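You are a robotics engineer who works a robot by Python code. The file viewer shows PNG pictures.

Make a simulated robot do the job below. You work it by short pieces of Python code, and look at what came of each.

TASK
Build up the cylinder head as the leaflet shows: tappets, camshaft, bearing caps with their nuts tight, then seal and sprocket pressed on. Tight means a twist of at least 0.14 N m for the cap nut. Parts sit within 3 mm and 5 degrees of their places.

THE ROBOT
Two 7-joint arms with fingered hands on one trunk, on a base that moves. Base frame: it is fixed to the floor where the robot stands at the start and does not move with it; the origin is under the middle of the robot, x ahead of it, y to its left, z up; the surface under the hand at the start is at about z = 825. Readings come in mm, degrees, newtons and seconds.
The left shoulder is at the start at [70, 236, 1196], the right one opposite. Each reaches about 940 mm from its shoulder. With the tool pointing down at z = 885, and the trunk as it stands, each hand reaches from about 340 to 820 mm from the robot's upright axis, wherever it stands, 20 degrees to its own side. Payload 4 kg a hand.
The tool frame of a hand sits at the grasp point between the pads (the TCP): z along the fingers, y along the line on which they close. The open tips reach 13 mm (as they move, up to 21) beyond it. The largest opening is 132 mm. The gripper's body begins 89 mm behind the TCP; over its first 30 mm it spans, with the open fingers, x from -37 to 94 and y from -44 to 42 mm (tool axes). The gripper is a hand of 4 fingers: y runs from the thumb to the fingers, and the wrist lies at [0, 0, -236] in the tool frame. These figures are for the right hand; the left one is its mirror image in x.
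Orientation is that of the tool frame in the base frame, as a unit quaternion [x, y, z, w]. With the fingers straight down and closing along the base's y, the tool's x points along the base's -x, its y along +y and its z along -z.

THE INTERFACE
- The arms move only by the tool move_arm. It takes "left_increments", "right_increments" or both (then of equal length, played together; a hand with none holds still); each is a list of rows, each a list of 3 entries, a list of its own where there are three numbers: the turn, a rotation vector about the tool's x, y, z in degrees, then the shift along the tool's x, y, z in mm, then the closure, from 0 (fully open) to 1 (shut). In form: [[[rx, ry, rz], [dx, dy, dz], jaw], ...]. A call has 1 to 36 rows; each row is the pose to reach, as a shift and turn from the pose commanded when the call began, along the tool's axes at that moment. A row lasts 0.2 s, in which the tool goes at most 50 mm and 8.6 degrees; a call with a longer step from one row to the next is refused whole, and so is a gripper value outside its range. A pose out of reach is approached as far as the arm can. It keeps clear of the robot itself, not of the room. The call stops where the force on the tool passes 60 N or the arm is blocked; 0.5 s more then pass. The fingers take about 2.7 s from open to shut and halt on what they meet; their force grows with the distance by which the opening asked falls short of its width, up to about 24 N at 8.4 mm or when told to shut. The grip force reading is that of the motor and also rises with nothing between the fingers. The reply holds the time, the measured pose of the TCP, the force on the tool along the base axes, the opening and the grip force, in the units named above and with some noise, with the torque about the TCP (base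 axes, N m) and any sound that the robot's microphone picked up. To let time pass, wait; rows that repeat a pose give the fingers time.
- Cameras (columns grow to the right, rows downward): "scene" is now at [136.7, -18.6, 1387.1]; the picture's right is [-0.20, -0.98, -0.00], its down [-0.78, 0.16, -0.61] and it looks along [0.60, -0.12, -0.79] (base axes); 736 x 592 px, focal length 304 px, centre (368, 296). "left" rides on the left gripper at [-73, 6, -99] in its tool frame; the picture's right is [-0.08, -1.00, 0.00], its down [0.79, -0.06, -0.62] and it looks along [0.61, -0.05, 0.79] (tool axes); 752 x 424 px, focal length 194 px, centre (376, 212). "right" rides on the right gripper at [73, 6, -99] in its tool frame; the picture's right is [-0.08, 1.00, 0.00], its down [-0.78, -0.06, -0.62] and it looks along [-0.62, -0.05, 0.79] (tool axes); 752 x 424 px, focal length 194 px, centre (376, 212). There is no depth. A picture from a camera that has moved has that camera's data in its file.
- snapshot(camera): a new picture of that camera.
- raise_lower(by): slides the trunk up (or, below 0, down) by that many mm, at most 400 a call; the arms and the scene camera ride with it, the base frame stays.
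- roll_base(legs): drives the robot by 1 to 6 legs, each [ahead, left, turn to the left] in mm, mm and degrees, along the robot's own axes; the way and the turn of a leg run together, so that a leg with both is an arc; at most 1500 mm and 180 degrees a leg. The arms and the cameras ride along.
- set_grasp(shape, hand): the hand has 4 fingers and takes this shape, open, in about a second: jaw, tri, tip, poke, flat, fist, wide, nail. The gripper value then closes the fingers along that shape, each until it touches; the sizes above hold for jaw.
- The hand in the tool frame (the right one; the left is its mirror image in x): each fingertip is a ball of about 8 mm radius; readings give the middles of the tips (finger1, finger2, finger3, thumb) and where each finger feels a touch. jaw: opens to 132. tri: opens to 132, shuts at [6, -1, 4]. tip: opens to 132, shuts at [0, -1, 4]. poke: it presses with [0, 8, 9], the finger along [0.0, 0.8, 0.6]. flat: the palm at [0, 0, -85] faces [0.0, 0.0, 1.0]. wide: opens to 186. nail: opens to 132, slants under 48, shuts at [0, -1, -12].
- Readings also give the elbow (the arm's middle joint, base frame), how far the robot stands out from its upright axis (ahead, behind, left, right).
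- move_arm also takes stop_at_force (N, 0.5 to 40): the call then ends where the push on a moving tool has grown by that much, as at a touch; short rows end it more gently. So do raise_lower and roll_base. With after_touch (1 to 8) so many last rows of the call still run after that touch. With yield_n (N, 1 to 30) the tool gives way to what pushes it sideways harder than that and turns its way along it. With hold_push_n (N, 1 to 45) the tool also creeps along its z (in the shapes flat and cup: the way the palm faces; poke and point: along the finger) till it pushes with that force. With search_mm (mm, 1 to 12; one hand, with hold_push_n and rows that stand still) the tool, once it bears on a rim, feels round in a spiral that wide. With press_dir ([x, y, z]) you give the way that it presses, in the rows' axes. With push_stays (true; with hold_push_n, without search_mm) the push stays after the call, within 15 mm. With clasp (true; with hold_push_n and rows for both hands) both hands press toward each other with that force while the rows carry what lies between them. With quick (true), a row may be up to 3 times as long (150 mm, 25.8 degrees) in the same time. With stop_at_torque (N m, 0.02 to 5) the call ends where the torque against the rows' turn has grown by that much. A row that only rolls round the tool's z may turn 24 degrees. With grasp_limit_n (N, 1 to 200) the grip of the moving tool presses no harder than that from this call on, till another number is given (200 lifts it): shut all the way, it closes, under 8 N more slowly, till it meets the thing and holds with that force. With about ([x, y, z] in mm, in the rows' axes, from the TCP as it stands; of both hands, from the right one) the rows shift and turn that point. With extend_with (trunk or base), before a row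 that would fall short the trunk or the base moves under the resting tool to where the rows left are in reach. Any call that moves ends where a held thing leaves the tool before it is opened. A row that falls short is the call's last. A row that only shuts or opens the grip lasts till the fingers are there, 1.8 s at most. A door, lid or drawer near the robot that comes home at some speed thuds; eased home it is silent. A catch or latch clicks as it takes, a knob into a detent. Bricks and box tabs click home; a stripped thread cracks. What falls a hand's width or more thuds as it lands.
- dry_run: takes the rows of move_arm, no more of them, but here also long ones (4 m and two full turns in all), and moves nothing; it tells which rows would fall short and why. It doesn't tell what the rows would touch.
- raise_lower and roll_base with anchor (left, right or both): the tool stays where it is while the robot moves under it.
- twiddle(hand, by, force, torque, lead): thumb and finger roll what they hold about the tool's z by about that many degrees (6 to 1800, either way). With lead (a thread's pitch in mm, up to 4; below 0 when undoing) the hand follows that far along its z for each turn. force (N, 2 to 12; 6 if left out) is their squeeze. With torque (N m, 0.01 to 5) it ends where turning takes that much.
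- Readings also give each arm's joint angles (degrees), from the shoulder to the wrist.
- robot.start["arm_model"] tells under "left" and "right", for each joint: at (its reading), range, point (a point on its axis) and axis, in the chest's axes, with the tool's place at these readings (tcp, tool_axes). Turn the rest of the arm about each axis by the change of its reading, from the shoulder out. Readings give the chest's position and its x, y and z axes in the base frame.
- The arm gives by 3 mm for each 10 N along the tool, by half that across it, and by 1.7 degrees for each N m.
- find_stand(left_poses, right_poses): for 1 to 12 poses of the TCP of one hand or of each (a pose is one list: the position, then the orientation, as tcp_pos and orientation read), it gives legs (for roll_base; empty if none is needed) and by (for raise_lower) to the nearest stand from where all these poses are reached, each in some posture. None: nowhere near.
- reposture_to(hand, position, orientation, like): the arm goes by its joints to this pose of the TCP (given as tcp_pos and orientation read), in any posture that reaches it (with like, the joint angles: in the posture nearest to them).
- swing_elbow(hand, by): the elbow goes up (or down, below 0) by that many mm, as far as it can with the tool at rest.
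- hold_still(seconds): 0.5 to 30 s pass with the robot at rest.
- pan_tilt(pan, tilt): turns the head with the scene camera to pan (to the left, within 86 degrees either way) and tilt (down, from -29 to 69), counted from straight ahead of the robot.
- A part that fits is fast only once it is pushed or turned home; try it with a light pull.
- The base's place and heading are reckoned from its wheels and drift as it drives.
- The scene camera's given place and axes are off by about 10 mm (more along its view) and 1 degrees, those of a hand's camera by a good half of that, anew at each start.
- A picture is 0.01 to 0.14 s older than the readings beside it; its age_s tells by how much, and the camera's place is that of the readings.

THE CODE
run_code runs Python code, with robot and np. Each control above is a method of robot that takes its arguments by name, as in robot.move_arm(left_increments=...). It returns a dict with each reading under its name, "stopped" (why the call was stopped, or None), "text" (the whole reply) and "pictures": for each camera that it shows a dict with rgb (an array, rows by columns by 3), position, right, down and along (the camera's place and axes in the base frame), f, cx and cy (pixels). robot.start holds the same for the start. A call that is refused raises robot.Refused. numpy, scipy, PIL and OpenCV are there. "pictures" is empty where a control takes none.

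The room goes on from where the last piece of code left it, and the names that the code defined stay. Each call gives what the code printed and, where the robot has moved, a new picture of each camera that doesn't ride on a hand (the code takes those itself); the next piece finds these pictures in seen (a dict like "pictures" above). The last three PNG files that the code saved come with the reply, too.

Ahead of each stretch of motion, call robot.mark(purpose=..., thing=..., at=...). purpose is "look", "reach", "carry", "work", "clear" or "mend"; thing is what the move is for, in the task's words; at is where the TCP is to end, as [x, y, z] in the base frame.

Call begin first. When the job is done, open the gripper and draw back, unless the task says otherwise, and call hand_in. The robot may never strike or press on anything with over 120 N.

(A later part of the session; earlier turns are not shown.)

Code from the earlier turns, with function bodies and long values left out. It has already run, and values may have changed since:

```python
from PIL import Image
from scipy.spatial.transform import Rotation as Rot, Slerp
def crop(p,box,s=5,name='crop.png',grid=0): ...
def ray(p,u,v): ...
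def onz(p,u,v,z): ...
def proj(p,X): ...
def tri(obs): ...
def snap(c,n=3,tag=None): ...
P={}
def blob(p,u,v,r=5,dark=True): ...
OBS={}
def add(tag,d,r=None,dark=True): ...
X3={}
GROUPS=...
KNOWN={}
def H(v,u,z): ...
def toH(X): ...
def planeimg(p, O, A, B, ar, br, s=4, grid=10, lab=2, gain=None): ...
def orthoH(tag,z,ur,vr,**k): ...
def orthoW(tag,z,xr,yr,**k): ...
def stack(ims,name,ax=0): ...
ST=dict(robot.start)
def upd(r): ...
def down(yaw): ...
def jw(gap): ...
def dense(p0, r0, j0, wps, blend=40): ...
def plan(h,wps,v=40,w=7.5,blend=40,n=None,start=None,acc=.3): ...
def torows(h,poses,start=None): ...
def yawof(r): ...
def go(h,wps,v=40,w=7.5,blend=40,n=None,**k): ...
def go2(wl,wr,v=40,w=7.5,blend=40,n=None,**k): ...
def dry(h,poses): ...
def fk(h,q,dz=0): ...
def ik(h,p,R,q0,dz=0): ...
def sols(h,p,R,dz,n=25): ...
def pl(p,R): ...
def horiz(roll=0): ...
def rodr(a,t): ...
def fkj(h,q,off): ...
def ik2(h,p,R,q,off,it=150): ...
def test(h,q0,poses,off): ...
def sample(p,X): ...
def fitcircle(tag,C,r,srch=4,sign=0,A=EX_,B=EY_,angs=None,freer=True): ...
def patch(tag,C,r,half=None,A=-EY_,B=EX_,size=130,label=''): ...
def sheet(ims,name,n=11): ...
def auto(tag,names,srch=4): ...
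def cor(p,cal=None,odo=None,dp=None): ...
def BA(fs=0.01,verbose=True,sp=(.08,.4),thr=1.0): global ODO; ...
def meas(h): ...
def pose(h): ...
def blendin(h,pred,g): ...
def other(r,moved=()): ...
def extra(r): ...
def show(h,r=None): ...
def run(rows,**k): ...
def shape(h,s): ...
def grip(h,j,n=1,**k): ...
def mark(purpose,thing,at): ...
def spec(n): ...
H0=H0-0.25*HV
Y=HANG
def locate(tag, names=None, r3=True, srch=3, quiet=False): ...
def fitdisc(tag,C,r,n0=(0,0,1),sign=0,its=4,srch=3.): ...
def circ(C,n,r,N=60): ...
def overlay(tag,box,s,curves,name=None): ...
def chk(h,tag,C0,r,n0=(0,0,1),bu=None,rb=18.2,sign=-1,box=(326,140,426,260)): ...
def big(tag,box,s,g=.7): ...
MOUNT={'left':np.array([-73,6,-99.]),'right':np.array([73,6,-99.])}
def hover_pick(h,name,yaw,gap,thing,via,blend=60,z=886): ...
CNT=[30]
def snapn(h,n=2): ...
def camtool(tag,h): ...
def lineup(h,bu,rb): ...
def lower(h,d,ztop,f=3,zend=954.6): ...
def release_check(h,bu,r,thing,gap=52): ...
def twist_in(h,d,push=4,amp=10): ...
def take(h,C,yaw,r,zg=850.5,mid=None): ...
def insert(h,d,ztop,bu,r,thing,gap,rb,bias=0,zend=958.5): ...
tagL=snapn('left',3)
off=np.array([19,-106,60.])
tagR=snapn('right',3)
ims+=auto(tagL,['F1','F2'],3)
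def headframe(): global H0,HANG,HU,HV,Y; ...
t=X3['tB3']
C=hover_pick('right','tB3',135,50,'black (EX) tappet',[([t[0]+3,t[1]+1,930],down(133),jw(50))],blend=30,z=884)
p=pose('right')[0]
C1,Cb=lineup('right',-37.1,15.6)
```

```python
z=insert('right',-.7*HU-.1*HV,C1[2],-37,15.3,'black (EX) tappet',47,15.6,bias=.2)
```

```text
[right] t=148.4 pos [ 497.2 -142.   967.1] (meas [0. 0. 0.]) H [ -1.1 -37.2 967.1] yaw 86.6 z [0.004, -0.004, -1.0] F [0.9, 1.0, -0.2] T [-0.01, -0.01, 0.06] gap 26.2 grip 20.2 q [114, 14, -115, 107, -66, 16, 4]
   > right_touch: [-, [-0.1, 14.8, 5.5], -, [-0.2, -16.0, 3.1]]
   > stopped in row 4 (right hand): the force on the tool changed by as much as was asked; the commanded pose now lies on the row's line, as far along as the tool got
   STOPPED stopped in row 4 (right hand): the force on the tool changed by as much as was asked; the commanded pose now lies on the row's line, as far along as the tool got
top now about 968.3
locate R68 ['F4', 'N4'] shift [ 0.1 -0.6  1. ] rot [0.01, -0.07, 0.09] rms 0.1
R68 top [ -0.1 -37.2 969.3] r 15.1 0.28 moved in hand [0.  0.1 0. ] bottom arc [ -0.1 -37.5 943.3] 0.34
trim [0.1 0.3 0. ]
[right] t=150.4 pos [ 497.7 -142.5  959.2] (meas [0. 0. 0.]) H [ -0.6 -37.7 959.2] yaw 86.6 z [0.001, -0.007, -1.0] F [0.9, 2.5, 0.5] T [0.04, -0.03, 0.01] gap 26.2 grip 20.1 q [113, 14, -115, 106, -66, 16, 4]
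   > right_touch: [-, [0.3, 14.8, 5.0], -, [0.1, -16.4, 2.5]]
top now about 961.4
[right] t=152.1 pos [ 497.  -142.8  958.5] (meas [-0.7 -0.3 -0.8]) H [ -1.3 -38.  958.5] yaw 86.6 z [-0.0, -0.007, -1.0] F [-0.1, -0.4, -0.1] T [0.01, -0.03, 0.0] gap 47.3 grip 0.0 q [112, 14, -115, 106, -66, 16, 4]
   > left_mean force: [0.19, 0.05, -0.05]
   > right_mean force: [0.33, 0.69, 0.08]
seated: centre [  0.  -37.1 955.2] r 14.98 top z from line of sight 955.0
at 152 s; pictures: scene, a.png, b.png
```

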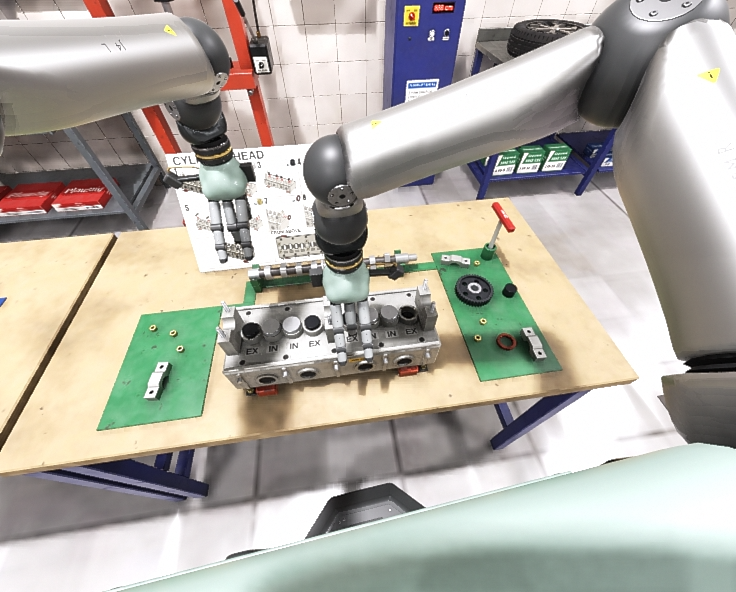

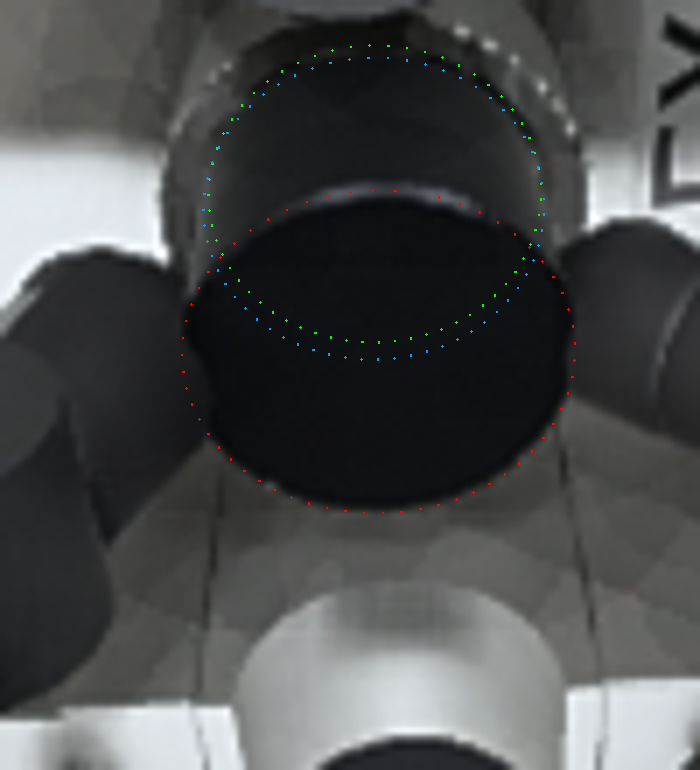

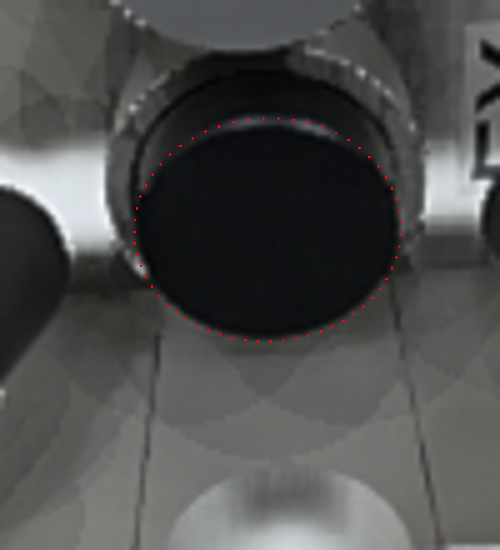

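```python
Xw,e=tri([(cor(P[tagR]),184,62),(cor(P['S4']),510.5,229)]);print('wrench near end',Xw,e)
assert Xw[0]>660
p=pose('right')[0];t=X3['tB4']
C=hover_pick('right','tB4',100,50,'black (EX) tappet',[([p[0],p[1],1042],None,None),(H(25,-255,1042),None,None),([t[0]-5,t[1]+8,950],down(100),None)],blend=[30,60,50],z=884)
assert np.linalg.norm((C-t)[:2])<4
take('right',C+down(100).apply([0,1.0,0]),100,15.2)
p=pose('right')[0]
mark('carry','black (EX) tappet',H(0,-157,957))
go('right',[([p[0],p[1],920],None,None),(H(25,-280,1052),down(92),None),(H(-.5,-157,1052),down(90+Y),None),(H(-.5,-157,974.5),down(90+Y),None)],blend=[40,50,22],v=42)
C1,Cb=lineup('right',-157,15.6)
```

```text
wrench near end [ 661.6 -571.1  967.8] [array([-1.4, -0. ]), array([0.1, 0.3])]
[right] t=156.7 pos [ 572.6 -567.2  883.6] (meas [ 1.  -0.1 -0.4]) H [ 100.5 -457.   883.6] yaw -260.1 z [0.003, 0.003, -1.0] F [-0.5, 0.1, 0.0] T [-0.02, -0.02, -0.01] gap 49.7 grip 0.0 q [106, 56, -126, 82, -67, 12, -75]
seen at [ 571.1 -565.6  853.1] r 15.26 e 0.29 diff [-0.6  1.5 -0.2] [[22.8, 102.2, -12.1], [-0.2, 33.2, 5.7], [-22.5, 103.2, -12.4], [-0.4, -33.9, 3.1]]
[right] t=157.9 pos [ 569.3 -564.9  850. ] (meas [-0.2  1.1 -0.6]) H [  97.  -454.8  850. ] yaw -260.0 z [0.001, -0.001, -1.0] F [0.0, -1.0, -1.0] T [-0.01, 0.02, 0.02] gap 49.7 grip 0.1 q [102, 55, -126, 81, -64, 10, -74]
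before closing, in tool [ 3.  -3.2 -3.1] 14.97 0.24
[right] t=159.5 pos [ 569.5 -568.4  849.6] (meas [-0.3 -0.5 -0.4]) H [  97.4 -458.3  849.6] yaw -260.1 z [0.001, -0.001, -1.0] F [-0.1, -0.6, -0.4] T [0.01, 0.02, 0.03] gap 26.6 grip 19.9 q [101, 55, -126, 80, -64, 10, -74]
   > right_touch: [-, [1.2, 15.2, 5.0], -, [2.0, -15.2, 2.9]]
in tool [-0.5 -1.  -3.5] 15.2 0.22 cam above top {'dz': np.float64(86.66524513239654), 'r': 15.2, 'uv': array([380.3, 200.1])}
[right] t=163.1 pos [ 490.  -261.6  974.9] (meas [-0.4 -0.   0.4]) H [  -0.9 -157.   974.9] yaw 86.6 z [0.0, 0.001, -1.0] F [0.0, 0.3, -0.1] T [0.0, 0.03, -0.06] gap 25.7 grip 19.9 q [118, 32, -120, 117, -67, 14, -5]
   > right_touch: [-, [0.4, 14.7, 5.3], -, [0.9, -14.3, 2.5]]
locate R73 ['F3', 'N3'] shift [-0.3 -0.5  0.2] rot [0.01, 0.02, 0.0] rms 0.17
R73 top [  -1.7 -156.2  978.9] r 15.18 0.27 moved in hand [-0.2 -0.   0. ] bottom arc [  -1.6 -156.1  952.9] 0.24
at 163 s; pictures: scene, c.png, a.png
```

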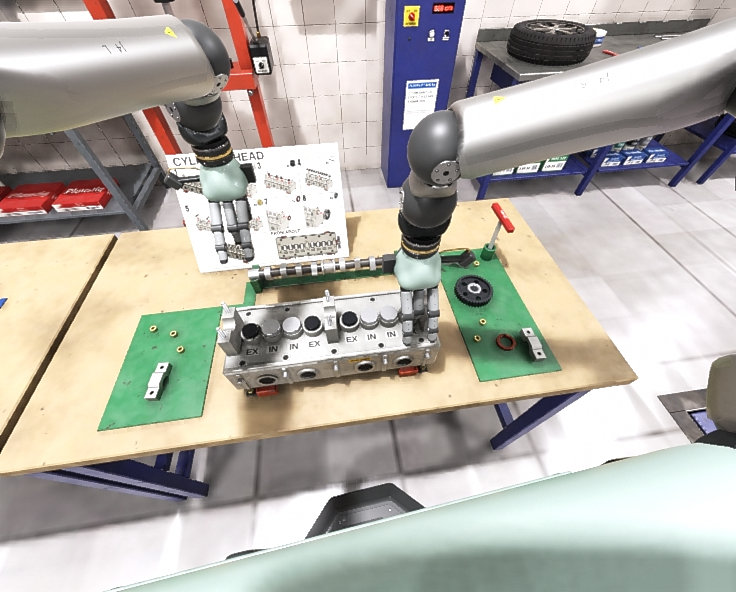

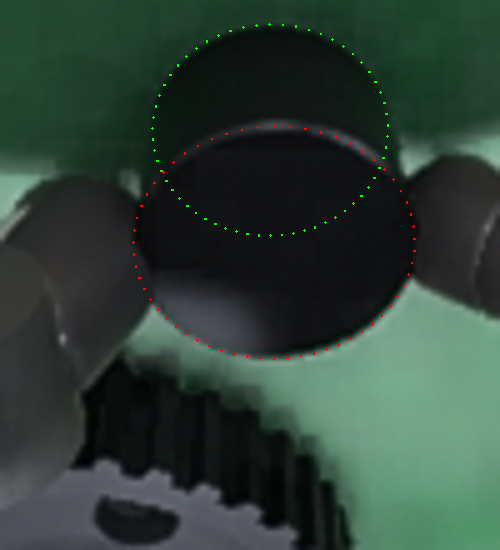

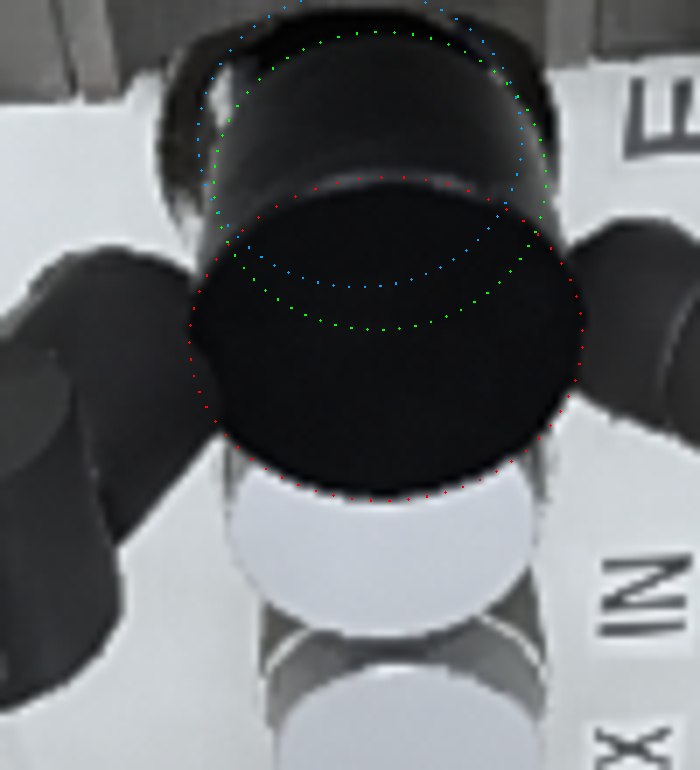

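```python
tagRT=f'R{CNT[0]}'
z=insert('right',0.1*HU+1.7*HV,C1[2],-156.7,15.2,'black (EX) tappet',47,15.6,bias=.6,zend=960)
crop(P[tagRT],(126,0,626,330),3,'c.png')
```

```text
[right] t=164.7 pos [ 491.5 -261.   966.7] (meas [0. 0. 0.]) H [   0.6 -156.3  966.7] yaw 86.8 z [0.0, 0.003, -1.0] F [0.1, 0.4, -0.3] T [0.02, 0.0, 0.03] gap 25.7 grip 20.2 q [117, 32, -120, 116, -67, 13, -6]
   > right_touch: [-, [0.2, 14.8, 5.5], -, [1.0, -15.0, 3.2]]
   > stopped in row 6 (right hand): the force on the tool changed by as much as was asked; the commanded pose now lies on the row's line, as far along as the tool got
   STOPPED stopped in row 6 (right hand): the force on the tool changed by as much as was asked; the commanded pose now lies on the row's line, as far along as the tool got
top now about 970.7
locate R74 ['F3', 'N3'] shift [-0.8 -0.1  0.8] rot [-0.04, 0.06, -0.01] rms 0.11
R74 top [   0.7 -156.3  969.3] r 15.34 0.22 moved in hand [-0.3 -0.   0. ] bottom arc [   0.  -155.   943.3] 0.44
trim [-0.4  0.1  0. ]
[right] t=166.7 pos [ 491.  -261.2  960. ] (meas [0. 0. 0.]) H [   0.1 -156.6  960. ] yaw 86.8 z [0.001, 0.001, -1.0] F [-0.3, 2.5, 0.3] T [0.05, 0.03, 0.04] gap 25.7 grip 19.9 q [116, 32, -119, 116, -67, 12, -6]
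   > right_touch: [-, [0.7, 15.8, 5.1], -, [0.7, -15.1, 2.6]]
top now about 962.6
[right] t=169.2 pos [ 490.7 -261.5  959.5] (meas [-0.3 -0.3 -0.6]) H [  -0.2 -156.9  959.5] yaw 86.7 z [0.001, -0.0, -1.0] F [-1.0, -0.8, 0.0] T [-0.02, -0.03, -0.02] gap 47.0 grip 0.0 q [115, 32, -120, 116, -67, 12, -6]
   > left_mean force: [0.17, 0.01, -0.05]
   > right_mean force: [-0.19, 0.44, -0.02]
seated: centre [   0.  -157.1  955.2] r 15.17 top z from line of sight 954.6
at 169 s; pictures: scene, a.png, b.png, c.png
```

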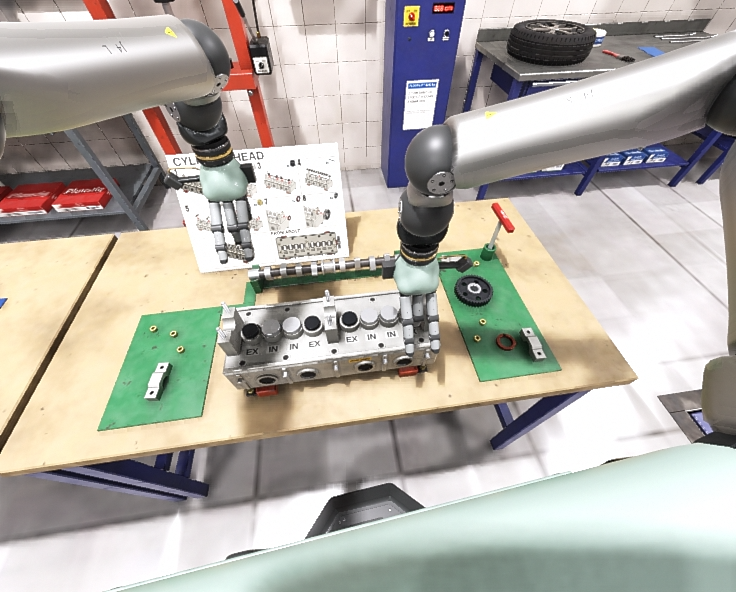

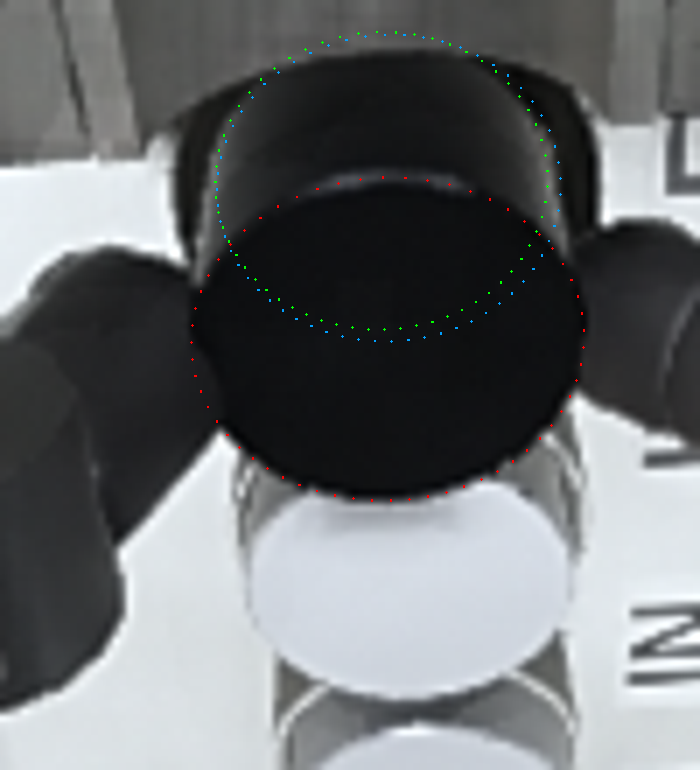

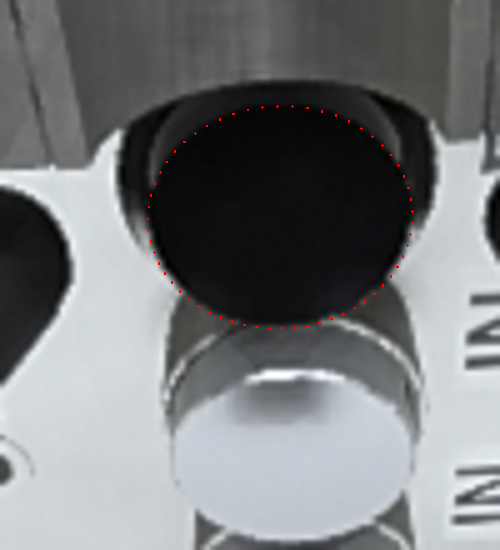

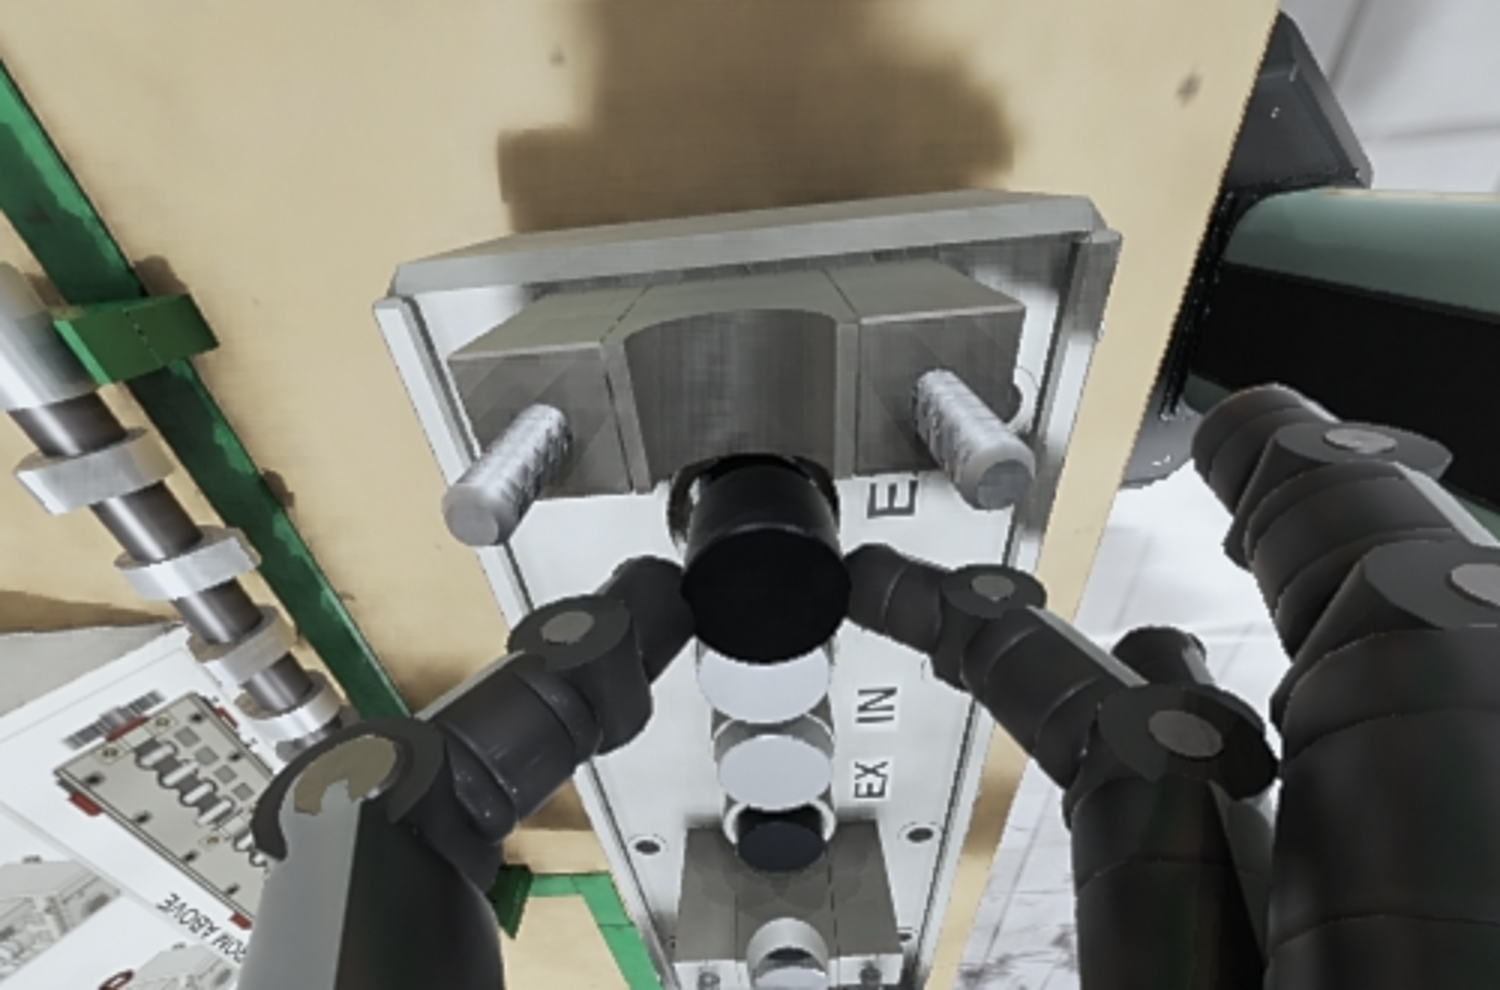

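```python
locate(tagRT)
ims=auto(tagRT,['sRF','sRN'],2)
for n in('sRF','sRN'):print(n,toH(onz(cor(P[tagRT]),*OBS[n][tagRT],1008.2)))
for z in(866,):
    stack([orthoH(t,z,(-250,230),(185,265),s=3.1) for t in('S4','S0',tagL,'R0',)],'a.png')
stack([orthoH(t,979.5,(-215,-170),(-45,45),s=9,grid=5) for t in(tagRT,)]+[orthoH('L7',979.5,(170,215),(-45,45),s=9,grid=5)],'b.png',1)
```

```text
locate R73 ['F3', 'N3'] shift [-0.3 -0.5  0.2] rot [0.01, 0.02, 0.0] rms 0.17
sRF [  26.4 -194.5 1008.2]
sRN [ -26.8 -191.7 1008.2]
at 169 s; pictures: a.png, b.png
```

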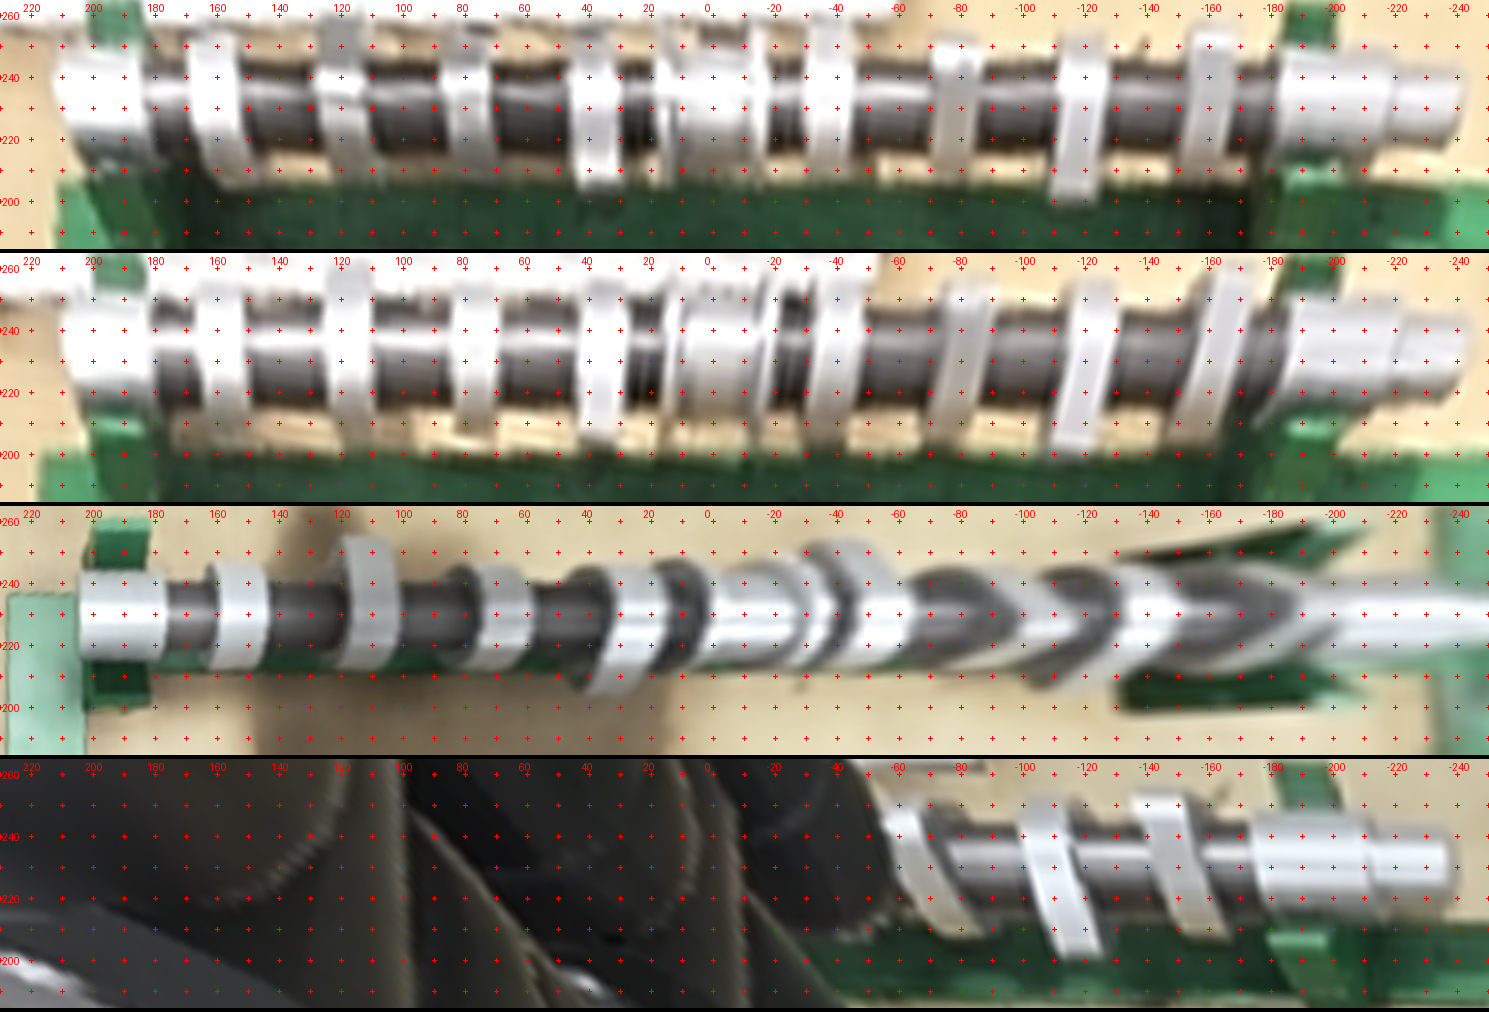

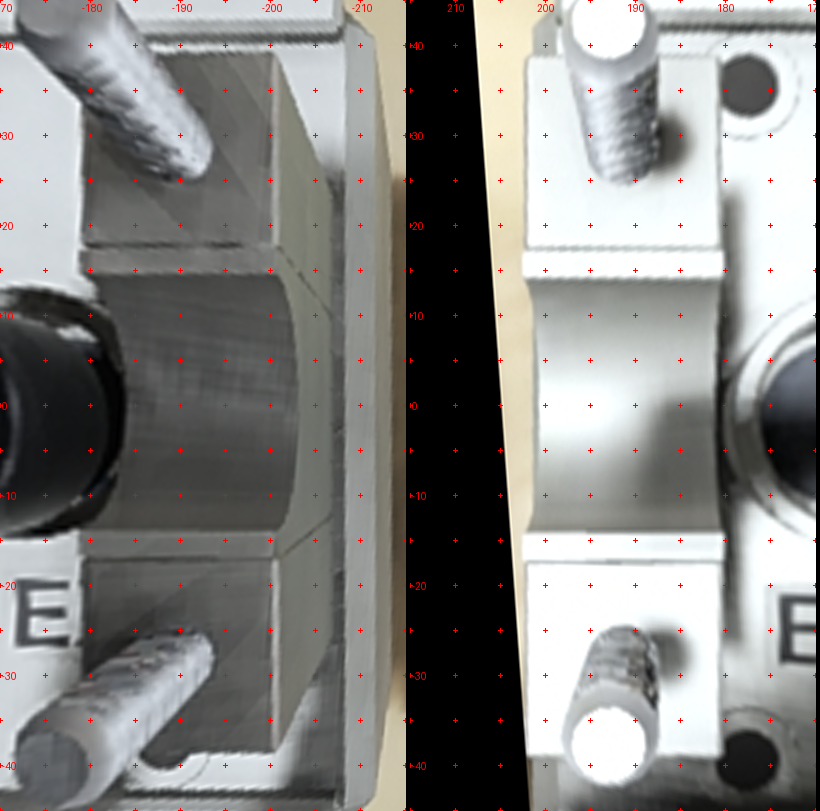

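```python
TR,e1=tri([(cor(P['S2']),155+1280/7-.5,135+57/7-.5),(cor(P['S0']),205+1193/7-.5,100+70/7-.5),(cor(P[tagL]),1165/2-.5,779/2-.5)])
BR,e2=tri([(cor(P['S2']),155+1358/7-.5,135+848/7-.5),(cor(P['S0']),205+1243/7-.5,100+915/7-.5),(cor(P[tagL]),839/2-.5,460/2-.5)])
BL,e3=tri([(cor(P['S2']),155+318/7-.5,135+965/7-.5),(cor(P['S0']),205+188/7-.5,100+1030/7-.5),(cor(P['L2']),1175/2-.5,256/2-.5)])
print(toH(TR),e1,toH(BR),e2,toH(BL),e3)
LA=(BR-BL)/np.linalg.norm(BR-BL);LB=TR-BR;LB-=LA*(LB@LA);LB/=np.linalg.norm(LB);print(np.linalg.norm(BR-BL),np.linalg.norm(TR-BR))
planeimg(P[tagL],BL,LA,LB,(0,420),(0,300),s=3.5,grid=0).save('a.png')
stack([planeimg(P[t],BL,LA,LB,(210,420),(0,110),s=3.5,grid=0) for t in('L7',tagRT,'L34')],'b.png')
```

```text
[ 449.   -60.  1087.9] [array([-0.2, -0.3]), array([0.1, 0.1]), array([-0.6, -0.5])] [301.3 -59.9 828.2] [array([0. , 0.2]), array([-0.2,  0.1]), array([0.3, 0.4])] [295.6 358.7 828.3] [array([0.3, 0.1]), array([-0.3, -0. ]), array([0.3, 0.2])]
418.60512700585264 298.8072208200711
at 169 s; pictures: a.png, b.png
```

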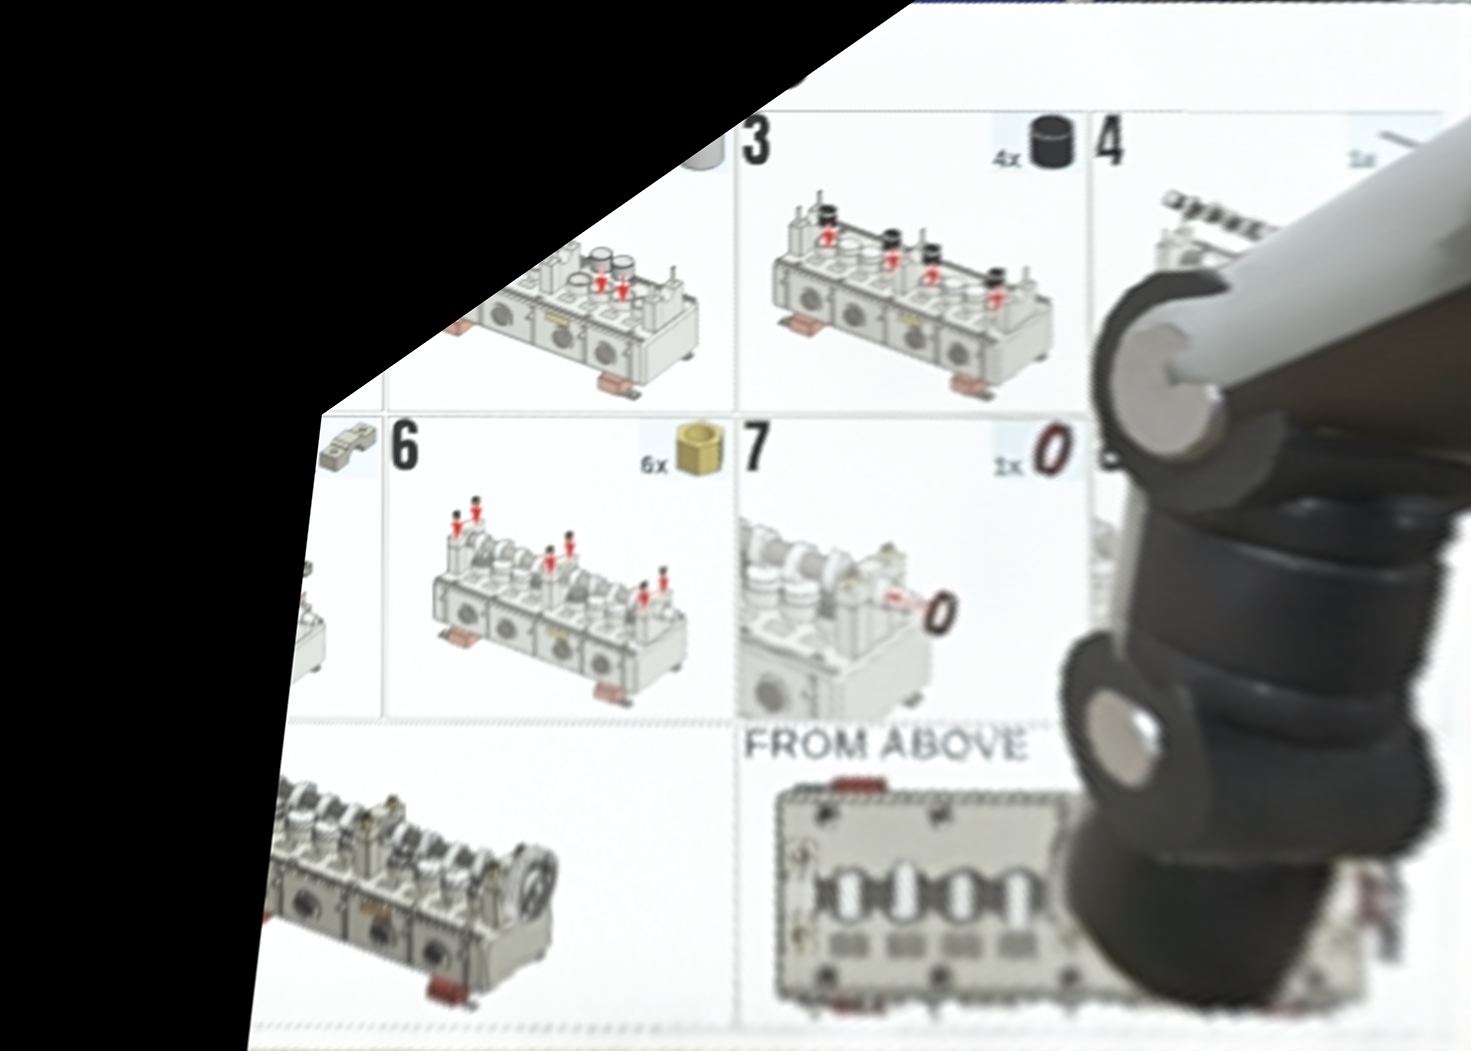

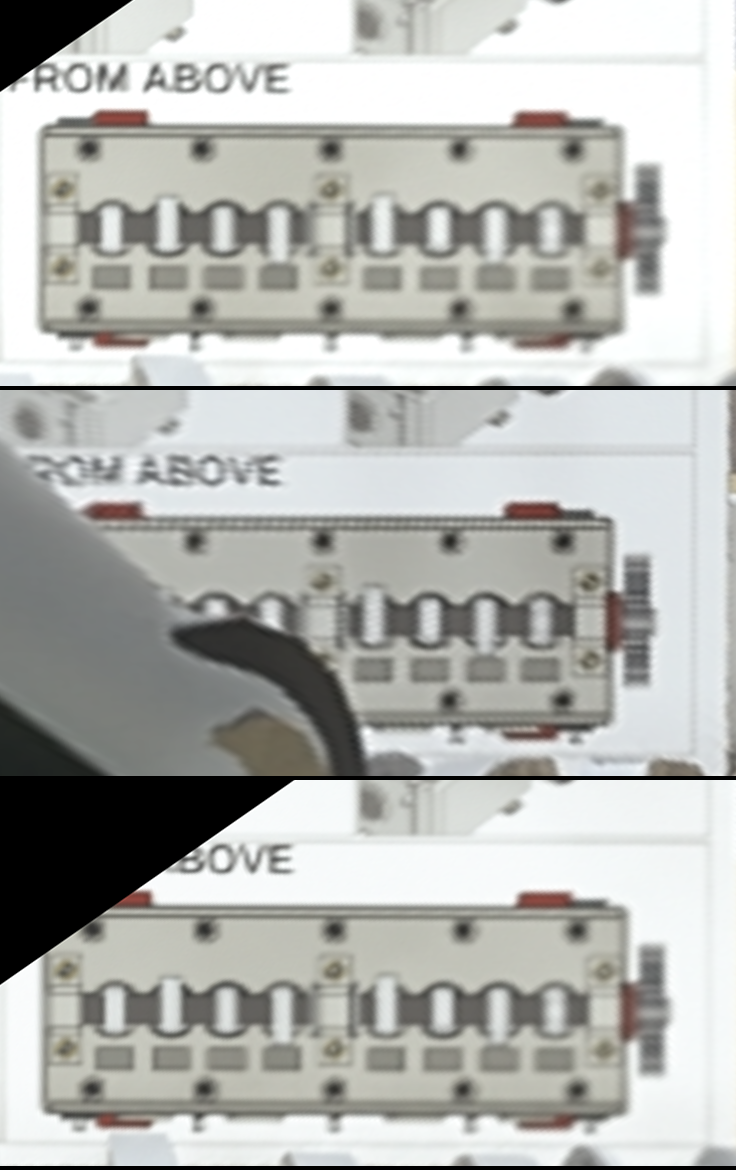

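```python
Rd=down(90+Y)
pR=pose('right')[0]
wl=[(H(229,96.5,980),Rd,jw(54)),(H(229,96.5,912),Rd,jw(54))]
wr=[([pR[0],pR[1],1030],Rd,jw(54)),(H(215,-100,1030),Rd,None),(H(229,-96.5,912),Rd,jw(54))]
r=robot.dry_run(left_increments=torows('left',[(H(229,96.5,912),Rd,0),(H(229,96.5,865),Rd,0),(H(229,96.5,1050),Rd,0),(H(0,96.5,1050),Rd,0),(H(0,96.5,975),Rd,0)]),right_increments=torows('right',[(H(229,-96.5,912),Rd,0),(H(229,-96.5,865),Rd,0),(H(229,-96.5,1050),Rd,0),(H(0,-96.5,1050),Rd,0),(H(0,-96.5,975),Rd,0)]));print(r['text'])
assert 'fall short' not in r['text']
mark('reach','camshaft',H(229,-96.5,865))
go2(wl,wr,blend=[35,50])
tL=snapn('left',3);tR=snapn('right',3)
stack([Image.fromarray(P[tL]['rgb']),Image.fromarray(P[tR]['rgb'])],'a.png',1)
stack([orthoH(tL,867.5,(-20,215),(195,265),s=6,grid=5),orthoH(tR,867.5,(-215,20),(195,265),s=6,grid=5)],'b.png')
```

```text
left hand would fall short: row 1, 2, 3 (row 1: joint 3 at its end (1 is at the shoulder); short by 11.0 mm and 0.0 degrees; another posture of the arm reaches the last pose; with extend_with the robot looks for a place from which the rows are in reach)
left fingertips at the last pose, as now bent (base frame): [[406.0, 20.0, 987.0], [463.0, -6.0, 970.0], [402.0, -25.0, 987.0], [550.0, -12.0, 971.0]]
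right fingertips at the last pose, as now bent (base frame): [[391.0, -218.0, 987.0], [463.0, -200.0, 970.0], [394.0, -173.0, 986.0], [528.0, -204.0, 971.0]]
Traceback (most recent call last):
  File "code70", line 7, in <module>
    assert 'fall short' not in r['text']
           ^^^^^^^^^^^^^^^^^^^^^^^^^^^^^
AssertionError
at 169 s; pictures: scene
```

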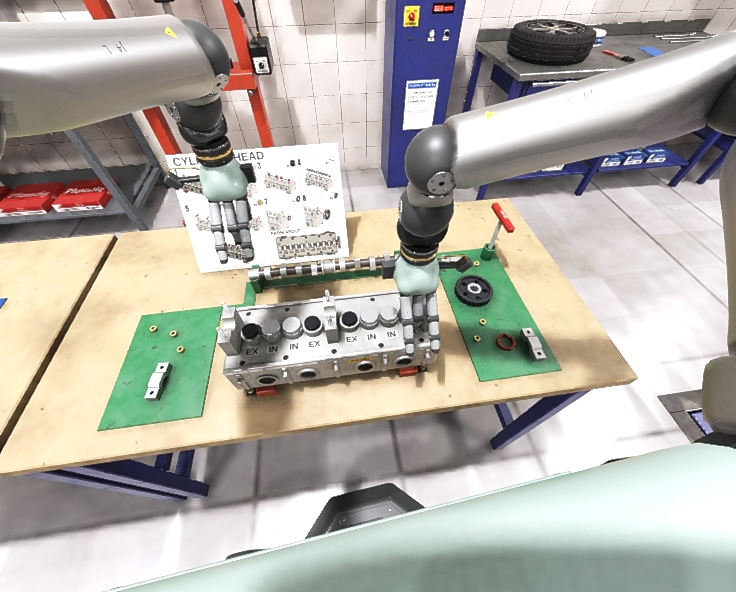

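```python
def lean(a): return Rot.from_rotvec(HU*np.radians(-a))*down(90+Y)
print(lean(10).apply([0,0,1]).round(2).tolist())
for u,a in((136.5,0),(136.5,8),(96.5,8)):
    Rd=lean(a)
    f=lambda s:[(H(229,s*u,912),Rd,0),(H(229,s*u,862),Rd,0),(H(229,s*u,1050),Rd,0),(H(0,s*u,1050),Rd,0),(H(0,s*u,975),Rd,0)]
    r=robot.dry_run(left_increments=torows('left',f(1)),right_increments=torows('right',f(-1)));print(u,a,r['text'][:260])
    test('left',ST['left_joint angles'],[(p,R) for p,R,_ in f(1)[1:3]],off)
```

```text
[0.17, -0.01, -0.98]
136.5 0 left hand would fall short: row 2, 3 (row 2: joint 3 at its end (1 is at the shoulder); short by 20.0 mm and 0.0 degrees; another posture of the arm reaches the last pose; with extend_with the robot looks for a place from which the rows are in reach)
left fing
   left [738  17 862] err 8.5 marg 4 [  85  -11 -143   12  -66   49  -56] [ 433   69 1231]
   left [ 738   17 1050] err 8.9 marg 3 [ 110   -6 -144   36  -69   56  -51] [ 421   77 1351]
136.5 8 every row is in reach
left fingertips at the last pose, as now bent (base frame): [[408.0, 60.0, 972.0], [467.0, 34.0, 964.0], [404.0, 15.0, 972.0], [553.0, 28.0, 977.0]]
right fingertips at the last pose, as now bent (base frame): [[388.0, -258.0, 972.0], [46
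   left [738  17 862] err 0.0 marg 20 [  94    4 -127   46  -58   22  -44] [ 439  128 1259]
   left [ 738   17 1050] err 0.0 marg 15 [ 113    4 -129   50  -69   35  -45] [ 419  128 1373]
96.5 8 every row is in reach
left fingertips at the last pose, as now bent (base frame): [[405.0, 21.0, 973.0], [464.0, -6.0, 964.0], [401.0, -25.0, 973.0], [550.0, -12.0, 977.0]]
right fingertips at the last pose, as now bent (base frame): [[391.0, -218.0, 972.0], [
   left [735 -23 862] err 0.0 marg 19 [  93   -1 -128   42  -58   24  -42] [ 437   95 1253]
   left [ 735  -23 1050] err 0.0 marg 15 [ 112   -1 -129   47  -69   37  -43] [ 419   97 1368]
at 169 s; pictures: scene
```

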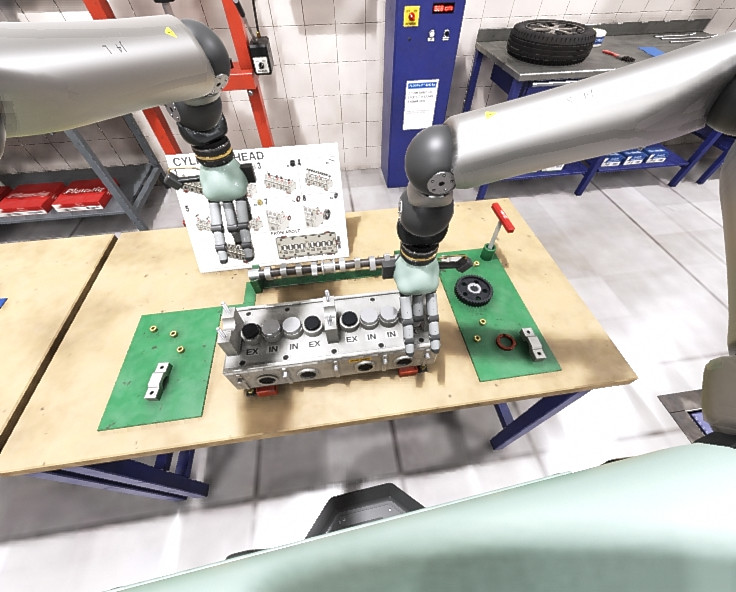

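```python
Rd=lean(8)
wl=[(H(222,96.5,980),Rd,jw(54)),(H(228.5,96.5,912),Rd,jw(54))]
wr=[([pR[0],pR[1],1030],None,jw(54)),(H(210,-100,1030),Rd,None),(H(228.5,-96.5,912),Rd,jw(54))]
mark('reach','camshaft',H(229,-96.5,866))
go2(wl,wr,blend=[35,50])
tL=snapn('left',3);tR=snapn('right',3)
stack([Image.fromarray(P[tL]['rgb']),Image.fromarray(P[tR]['rgb'])],'a.png',1)
stack([orthoH(tL,867.5,(-20,215),(195,265),s=6,grid=5),orthoH(tR,867.5,(-215,20),(195,265),s=6,grid=5)],'b.png')
print(ST['left_fingertips'],ST['right_fingertips'])
```

```text
[left] t=172.9 pos [734.4 -22.9 911.4] (meas [-0.2 -0.2 -0.6]) H [228.3  96.3 911.4] yaw 86.4 z [0.137, -0.011, -0.991] F [0.3, 0.2, 0.5] T [-0.04, 0.0, 0.02] gap 54.4 grip 0.0 q [100, 1, -127, 50, -60, 25, -39]
[right] t=172.9 pos [ 723.8 -217.   912. ] (meas [ 1.1 -1.6 -0.1]) H [229.7 -98.  912. ] yaw 86.4 z [0.137, -0.009, -0.991] F [0.1, 0.2, -0.1] T [-0.01, 0.02, 0.01] gap 54.1 grip 0.0 q [102, 6, -127, 57, -60, 22, -30]
[[-23.1, 103.0, -11.4], [-0.3, 35.1, 5.1], [23.8, 101.4, -11.6], [-0.4, -36.8, 3.8]] [[23.0, 102.4, -12.3], [-0.2, 35.0, 4.3], [-22.5, 101.3, -11.7], [-0.3, -36.4, 3.2]]
at 173 s; pictures: scene, a.png, b.png
```

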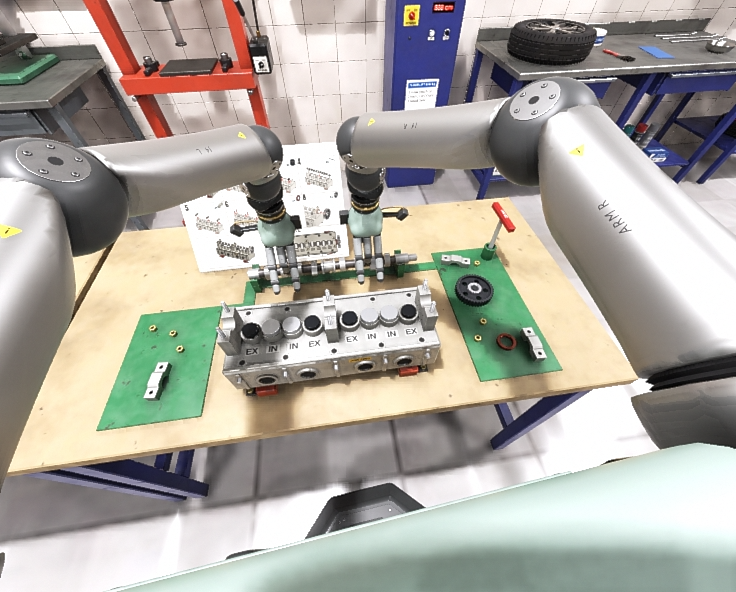

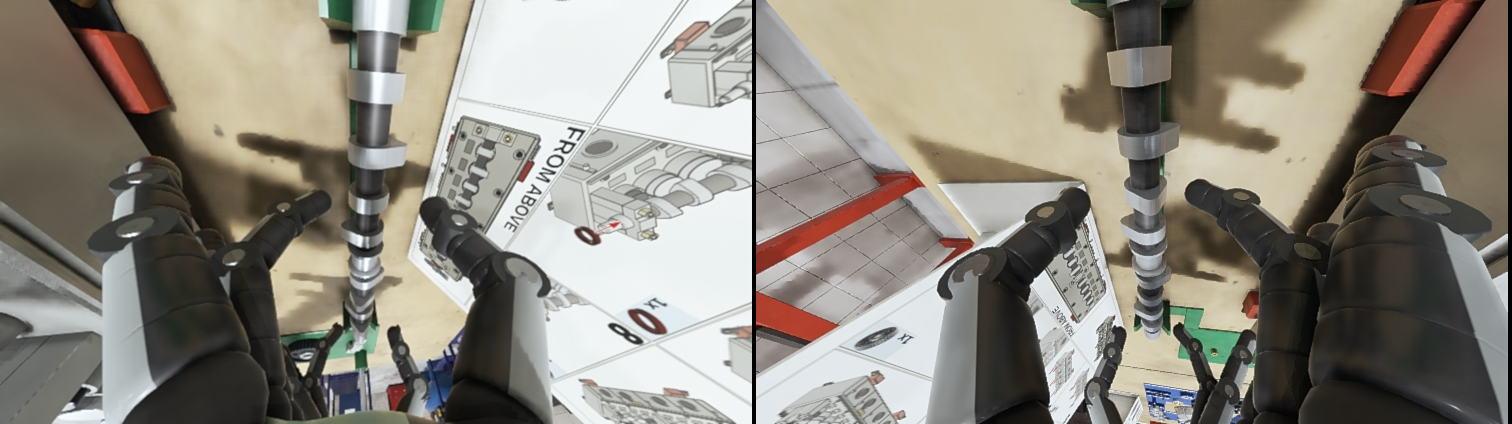

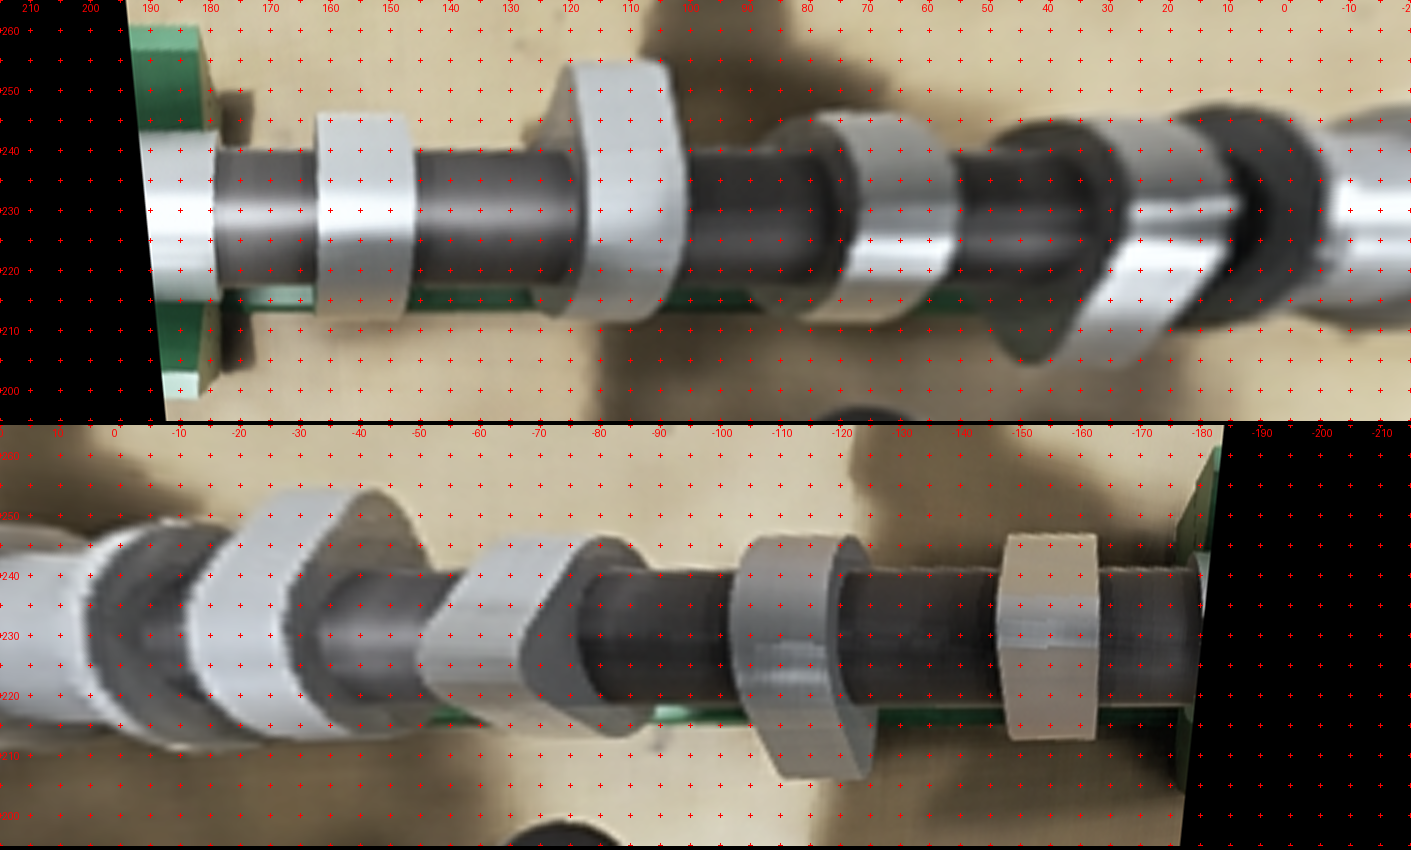

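```python
def tcpcam(tag):
    p=P[tag];h=p['cam'];R=pose(h)[1];d=p.get('dp',np.zeros(6))
    return p['position']+p['Rn']@d[3:]-R.apply(MOUNT[h])
a,b=toH(tcpcam(tL)),toH(tcpcam(tR));print(a,b)
dl=np.array([229.0-a[0],95-a[1]]);dr=np.array([229.6-b[0],-94.8-b[1]]);print(dl,dr)
ql=pose('left')[0]+HV*(dl[0]-.9)+HU*dl[1];ql[2]=866
qr=pose('right')[0]+HV*(dr[0]-.9)+HU*dr[1];qr[2]=866
go2([(ql+[0,0,25],Rd,None),(ql,Rd,None)],[(qr+[0,0,25],Rd,None),(qr,Rd,None)],v=14,blend=10)
tL=snapn('left',3);tR=snapn('right',3)
stack([orthoH(tL,867.5,(20,185),(185,275),s=5,grid=5),orthoH(tR,867.5,(-185,-20),(185,275),s=5,grid=5)],'b.png')
print(toH(tcpcam(tL)),toH(tcpcam(tR)))
```

```text
[228.1  96.4 911. ] [230.6 -98.1 910.3]
[ 0.9 -1.4] [-1.   3.3]
[left] t=175.0 pos [734.9 -24.3 866.2] (meas [0.6 0.  0.2]) H [228.9  94.9 866.2] yaw 86.4 z [0.14, -0.009, -0.99] F [0.4, 0.0, 0.0] T [-0.02, -0.01, 0.0] gap 54.4 grip 0.1 q [95, 0, -128, 46, -58, 23, -39]
[right] t=175.0 pos [ 721.3 -213.4  865.4] (meas [-0.8  0.2 -0.6]) H [227.  -94.6 865.4] yaw 86.4 z [0.137, -0.009, -0.991] F [0.1, -1.0, 0.3] T [0.05, 0.0, -0.01] gap 54.1 grip 0.0 q [97, 5, -128, 55, -57, 19, -30]
[228.8  94.6 867.4] [227.4 -95.2 864. ]
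at 175 s; pictures: scene, b.png
```

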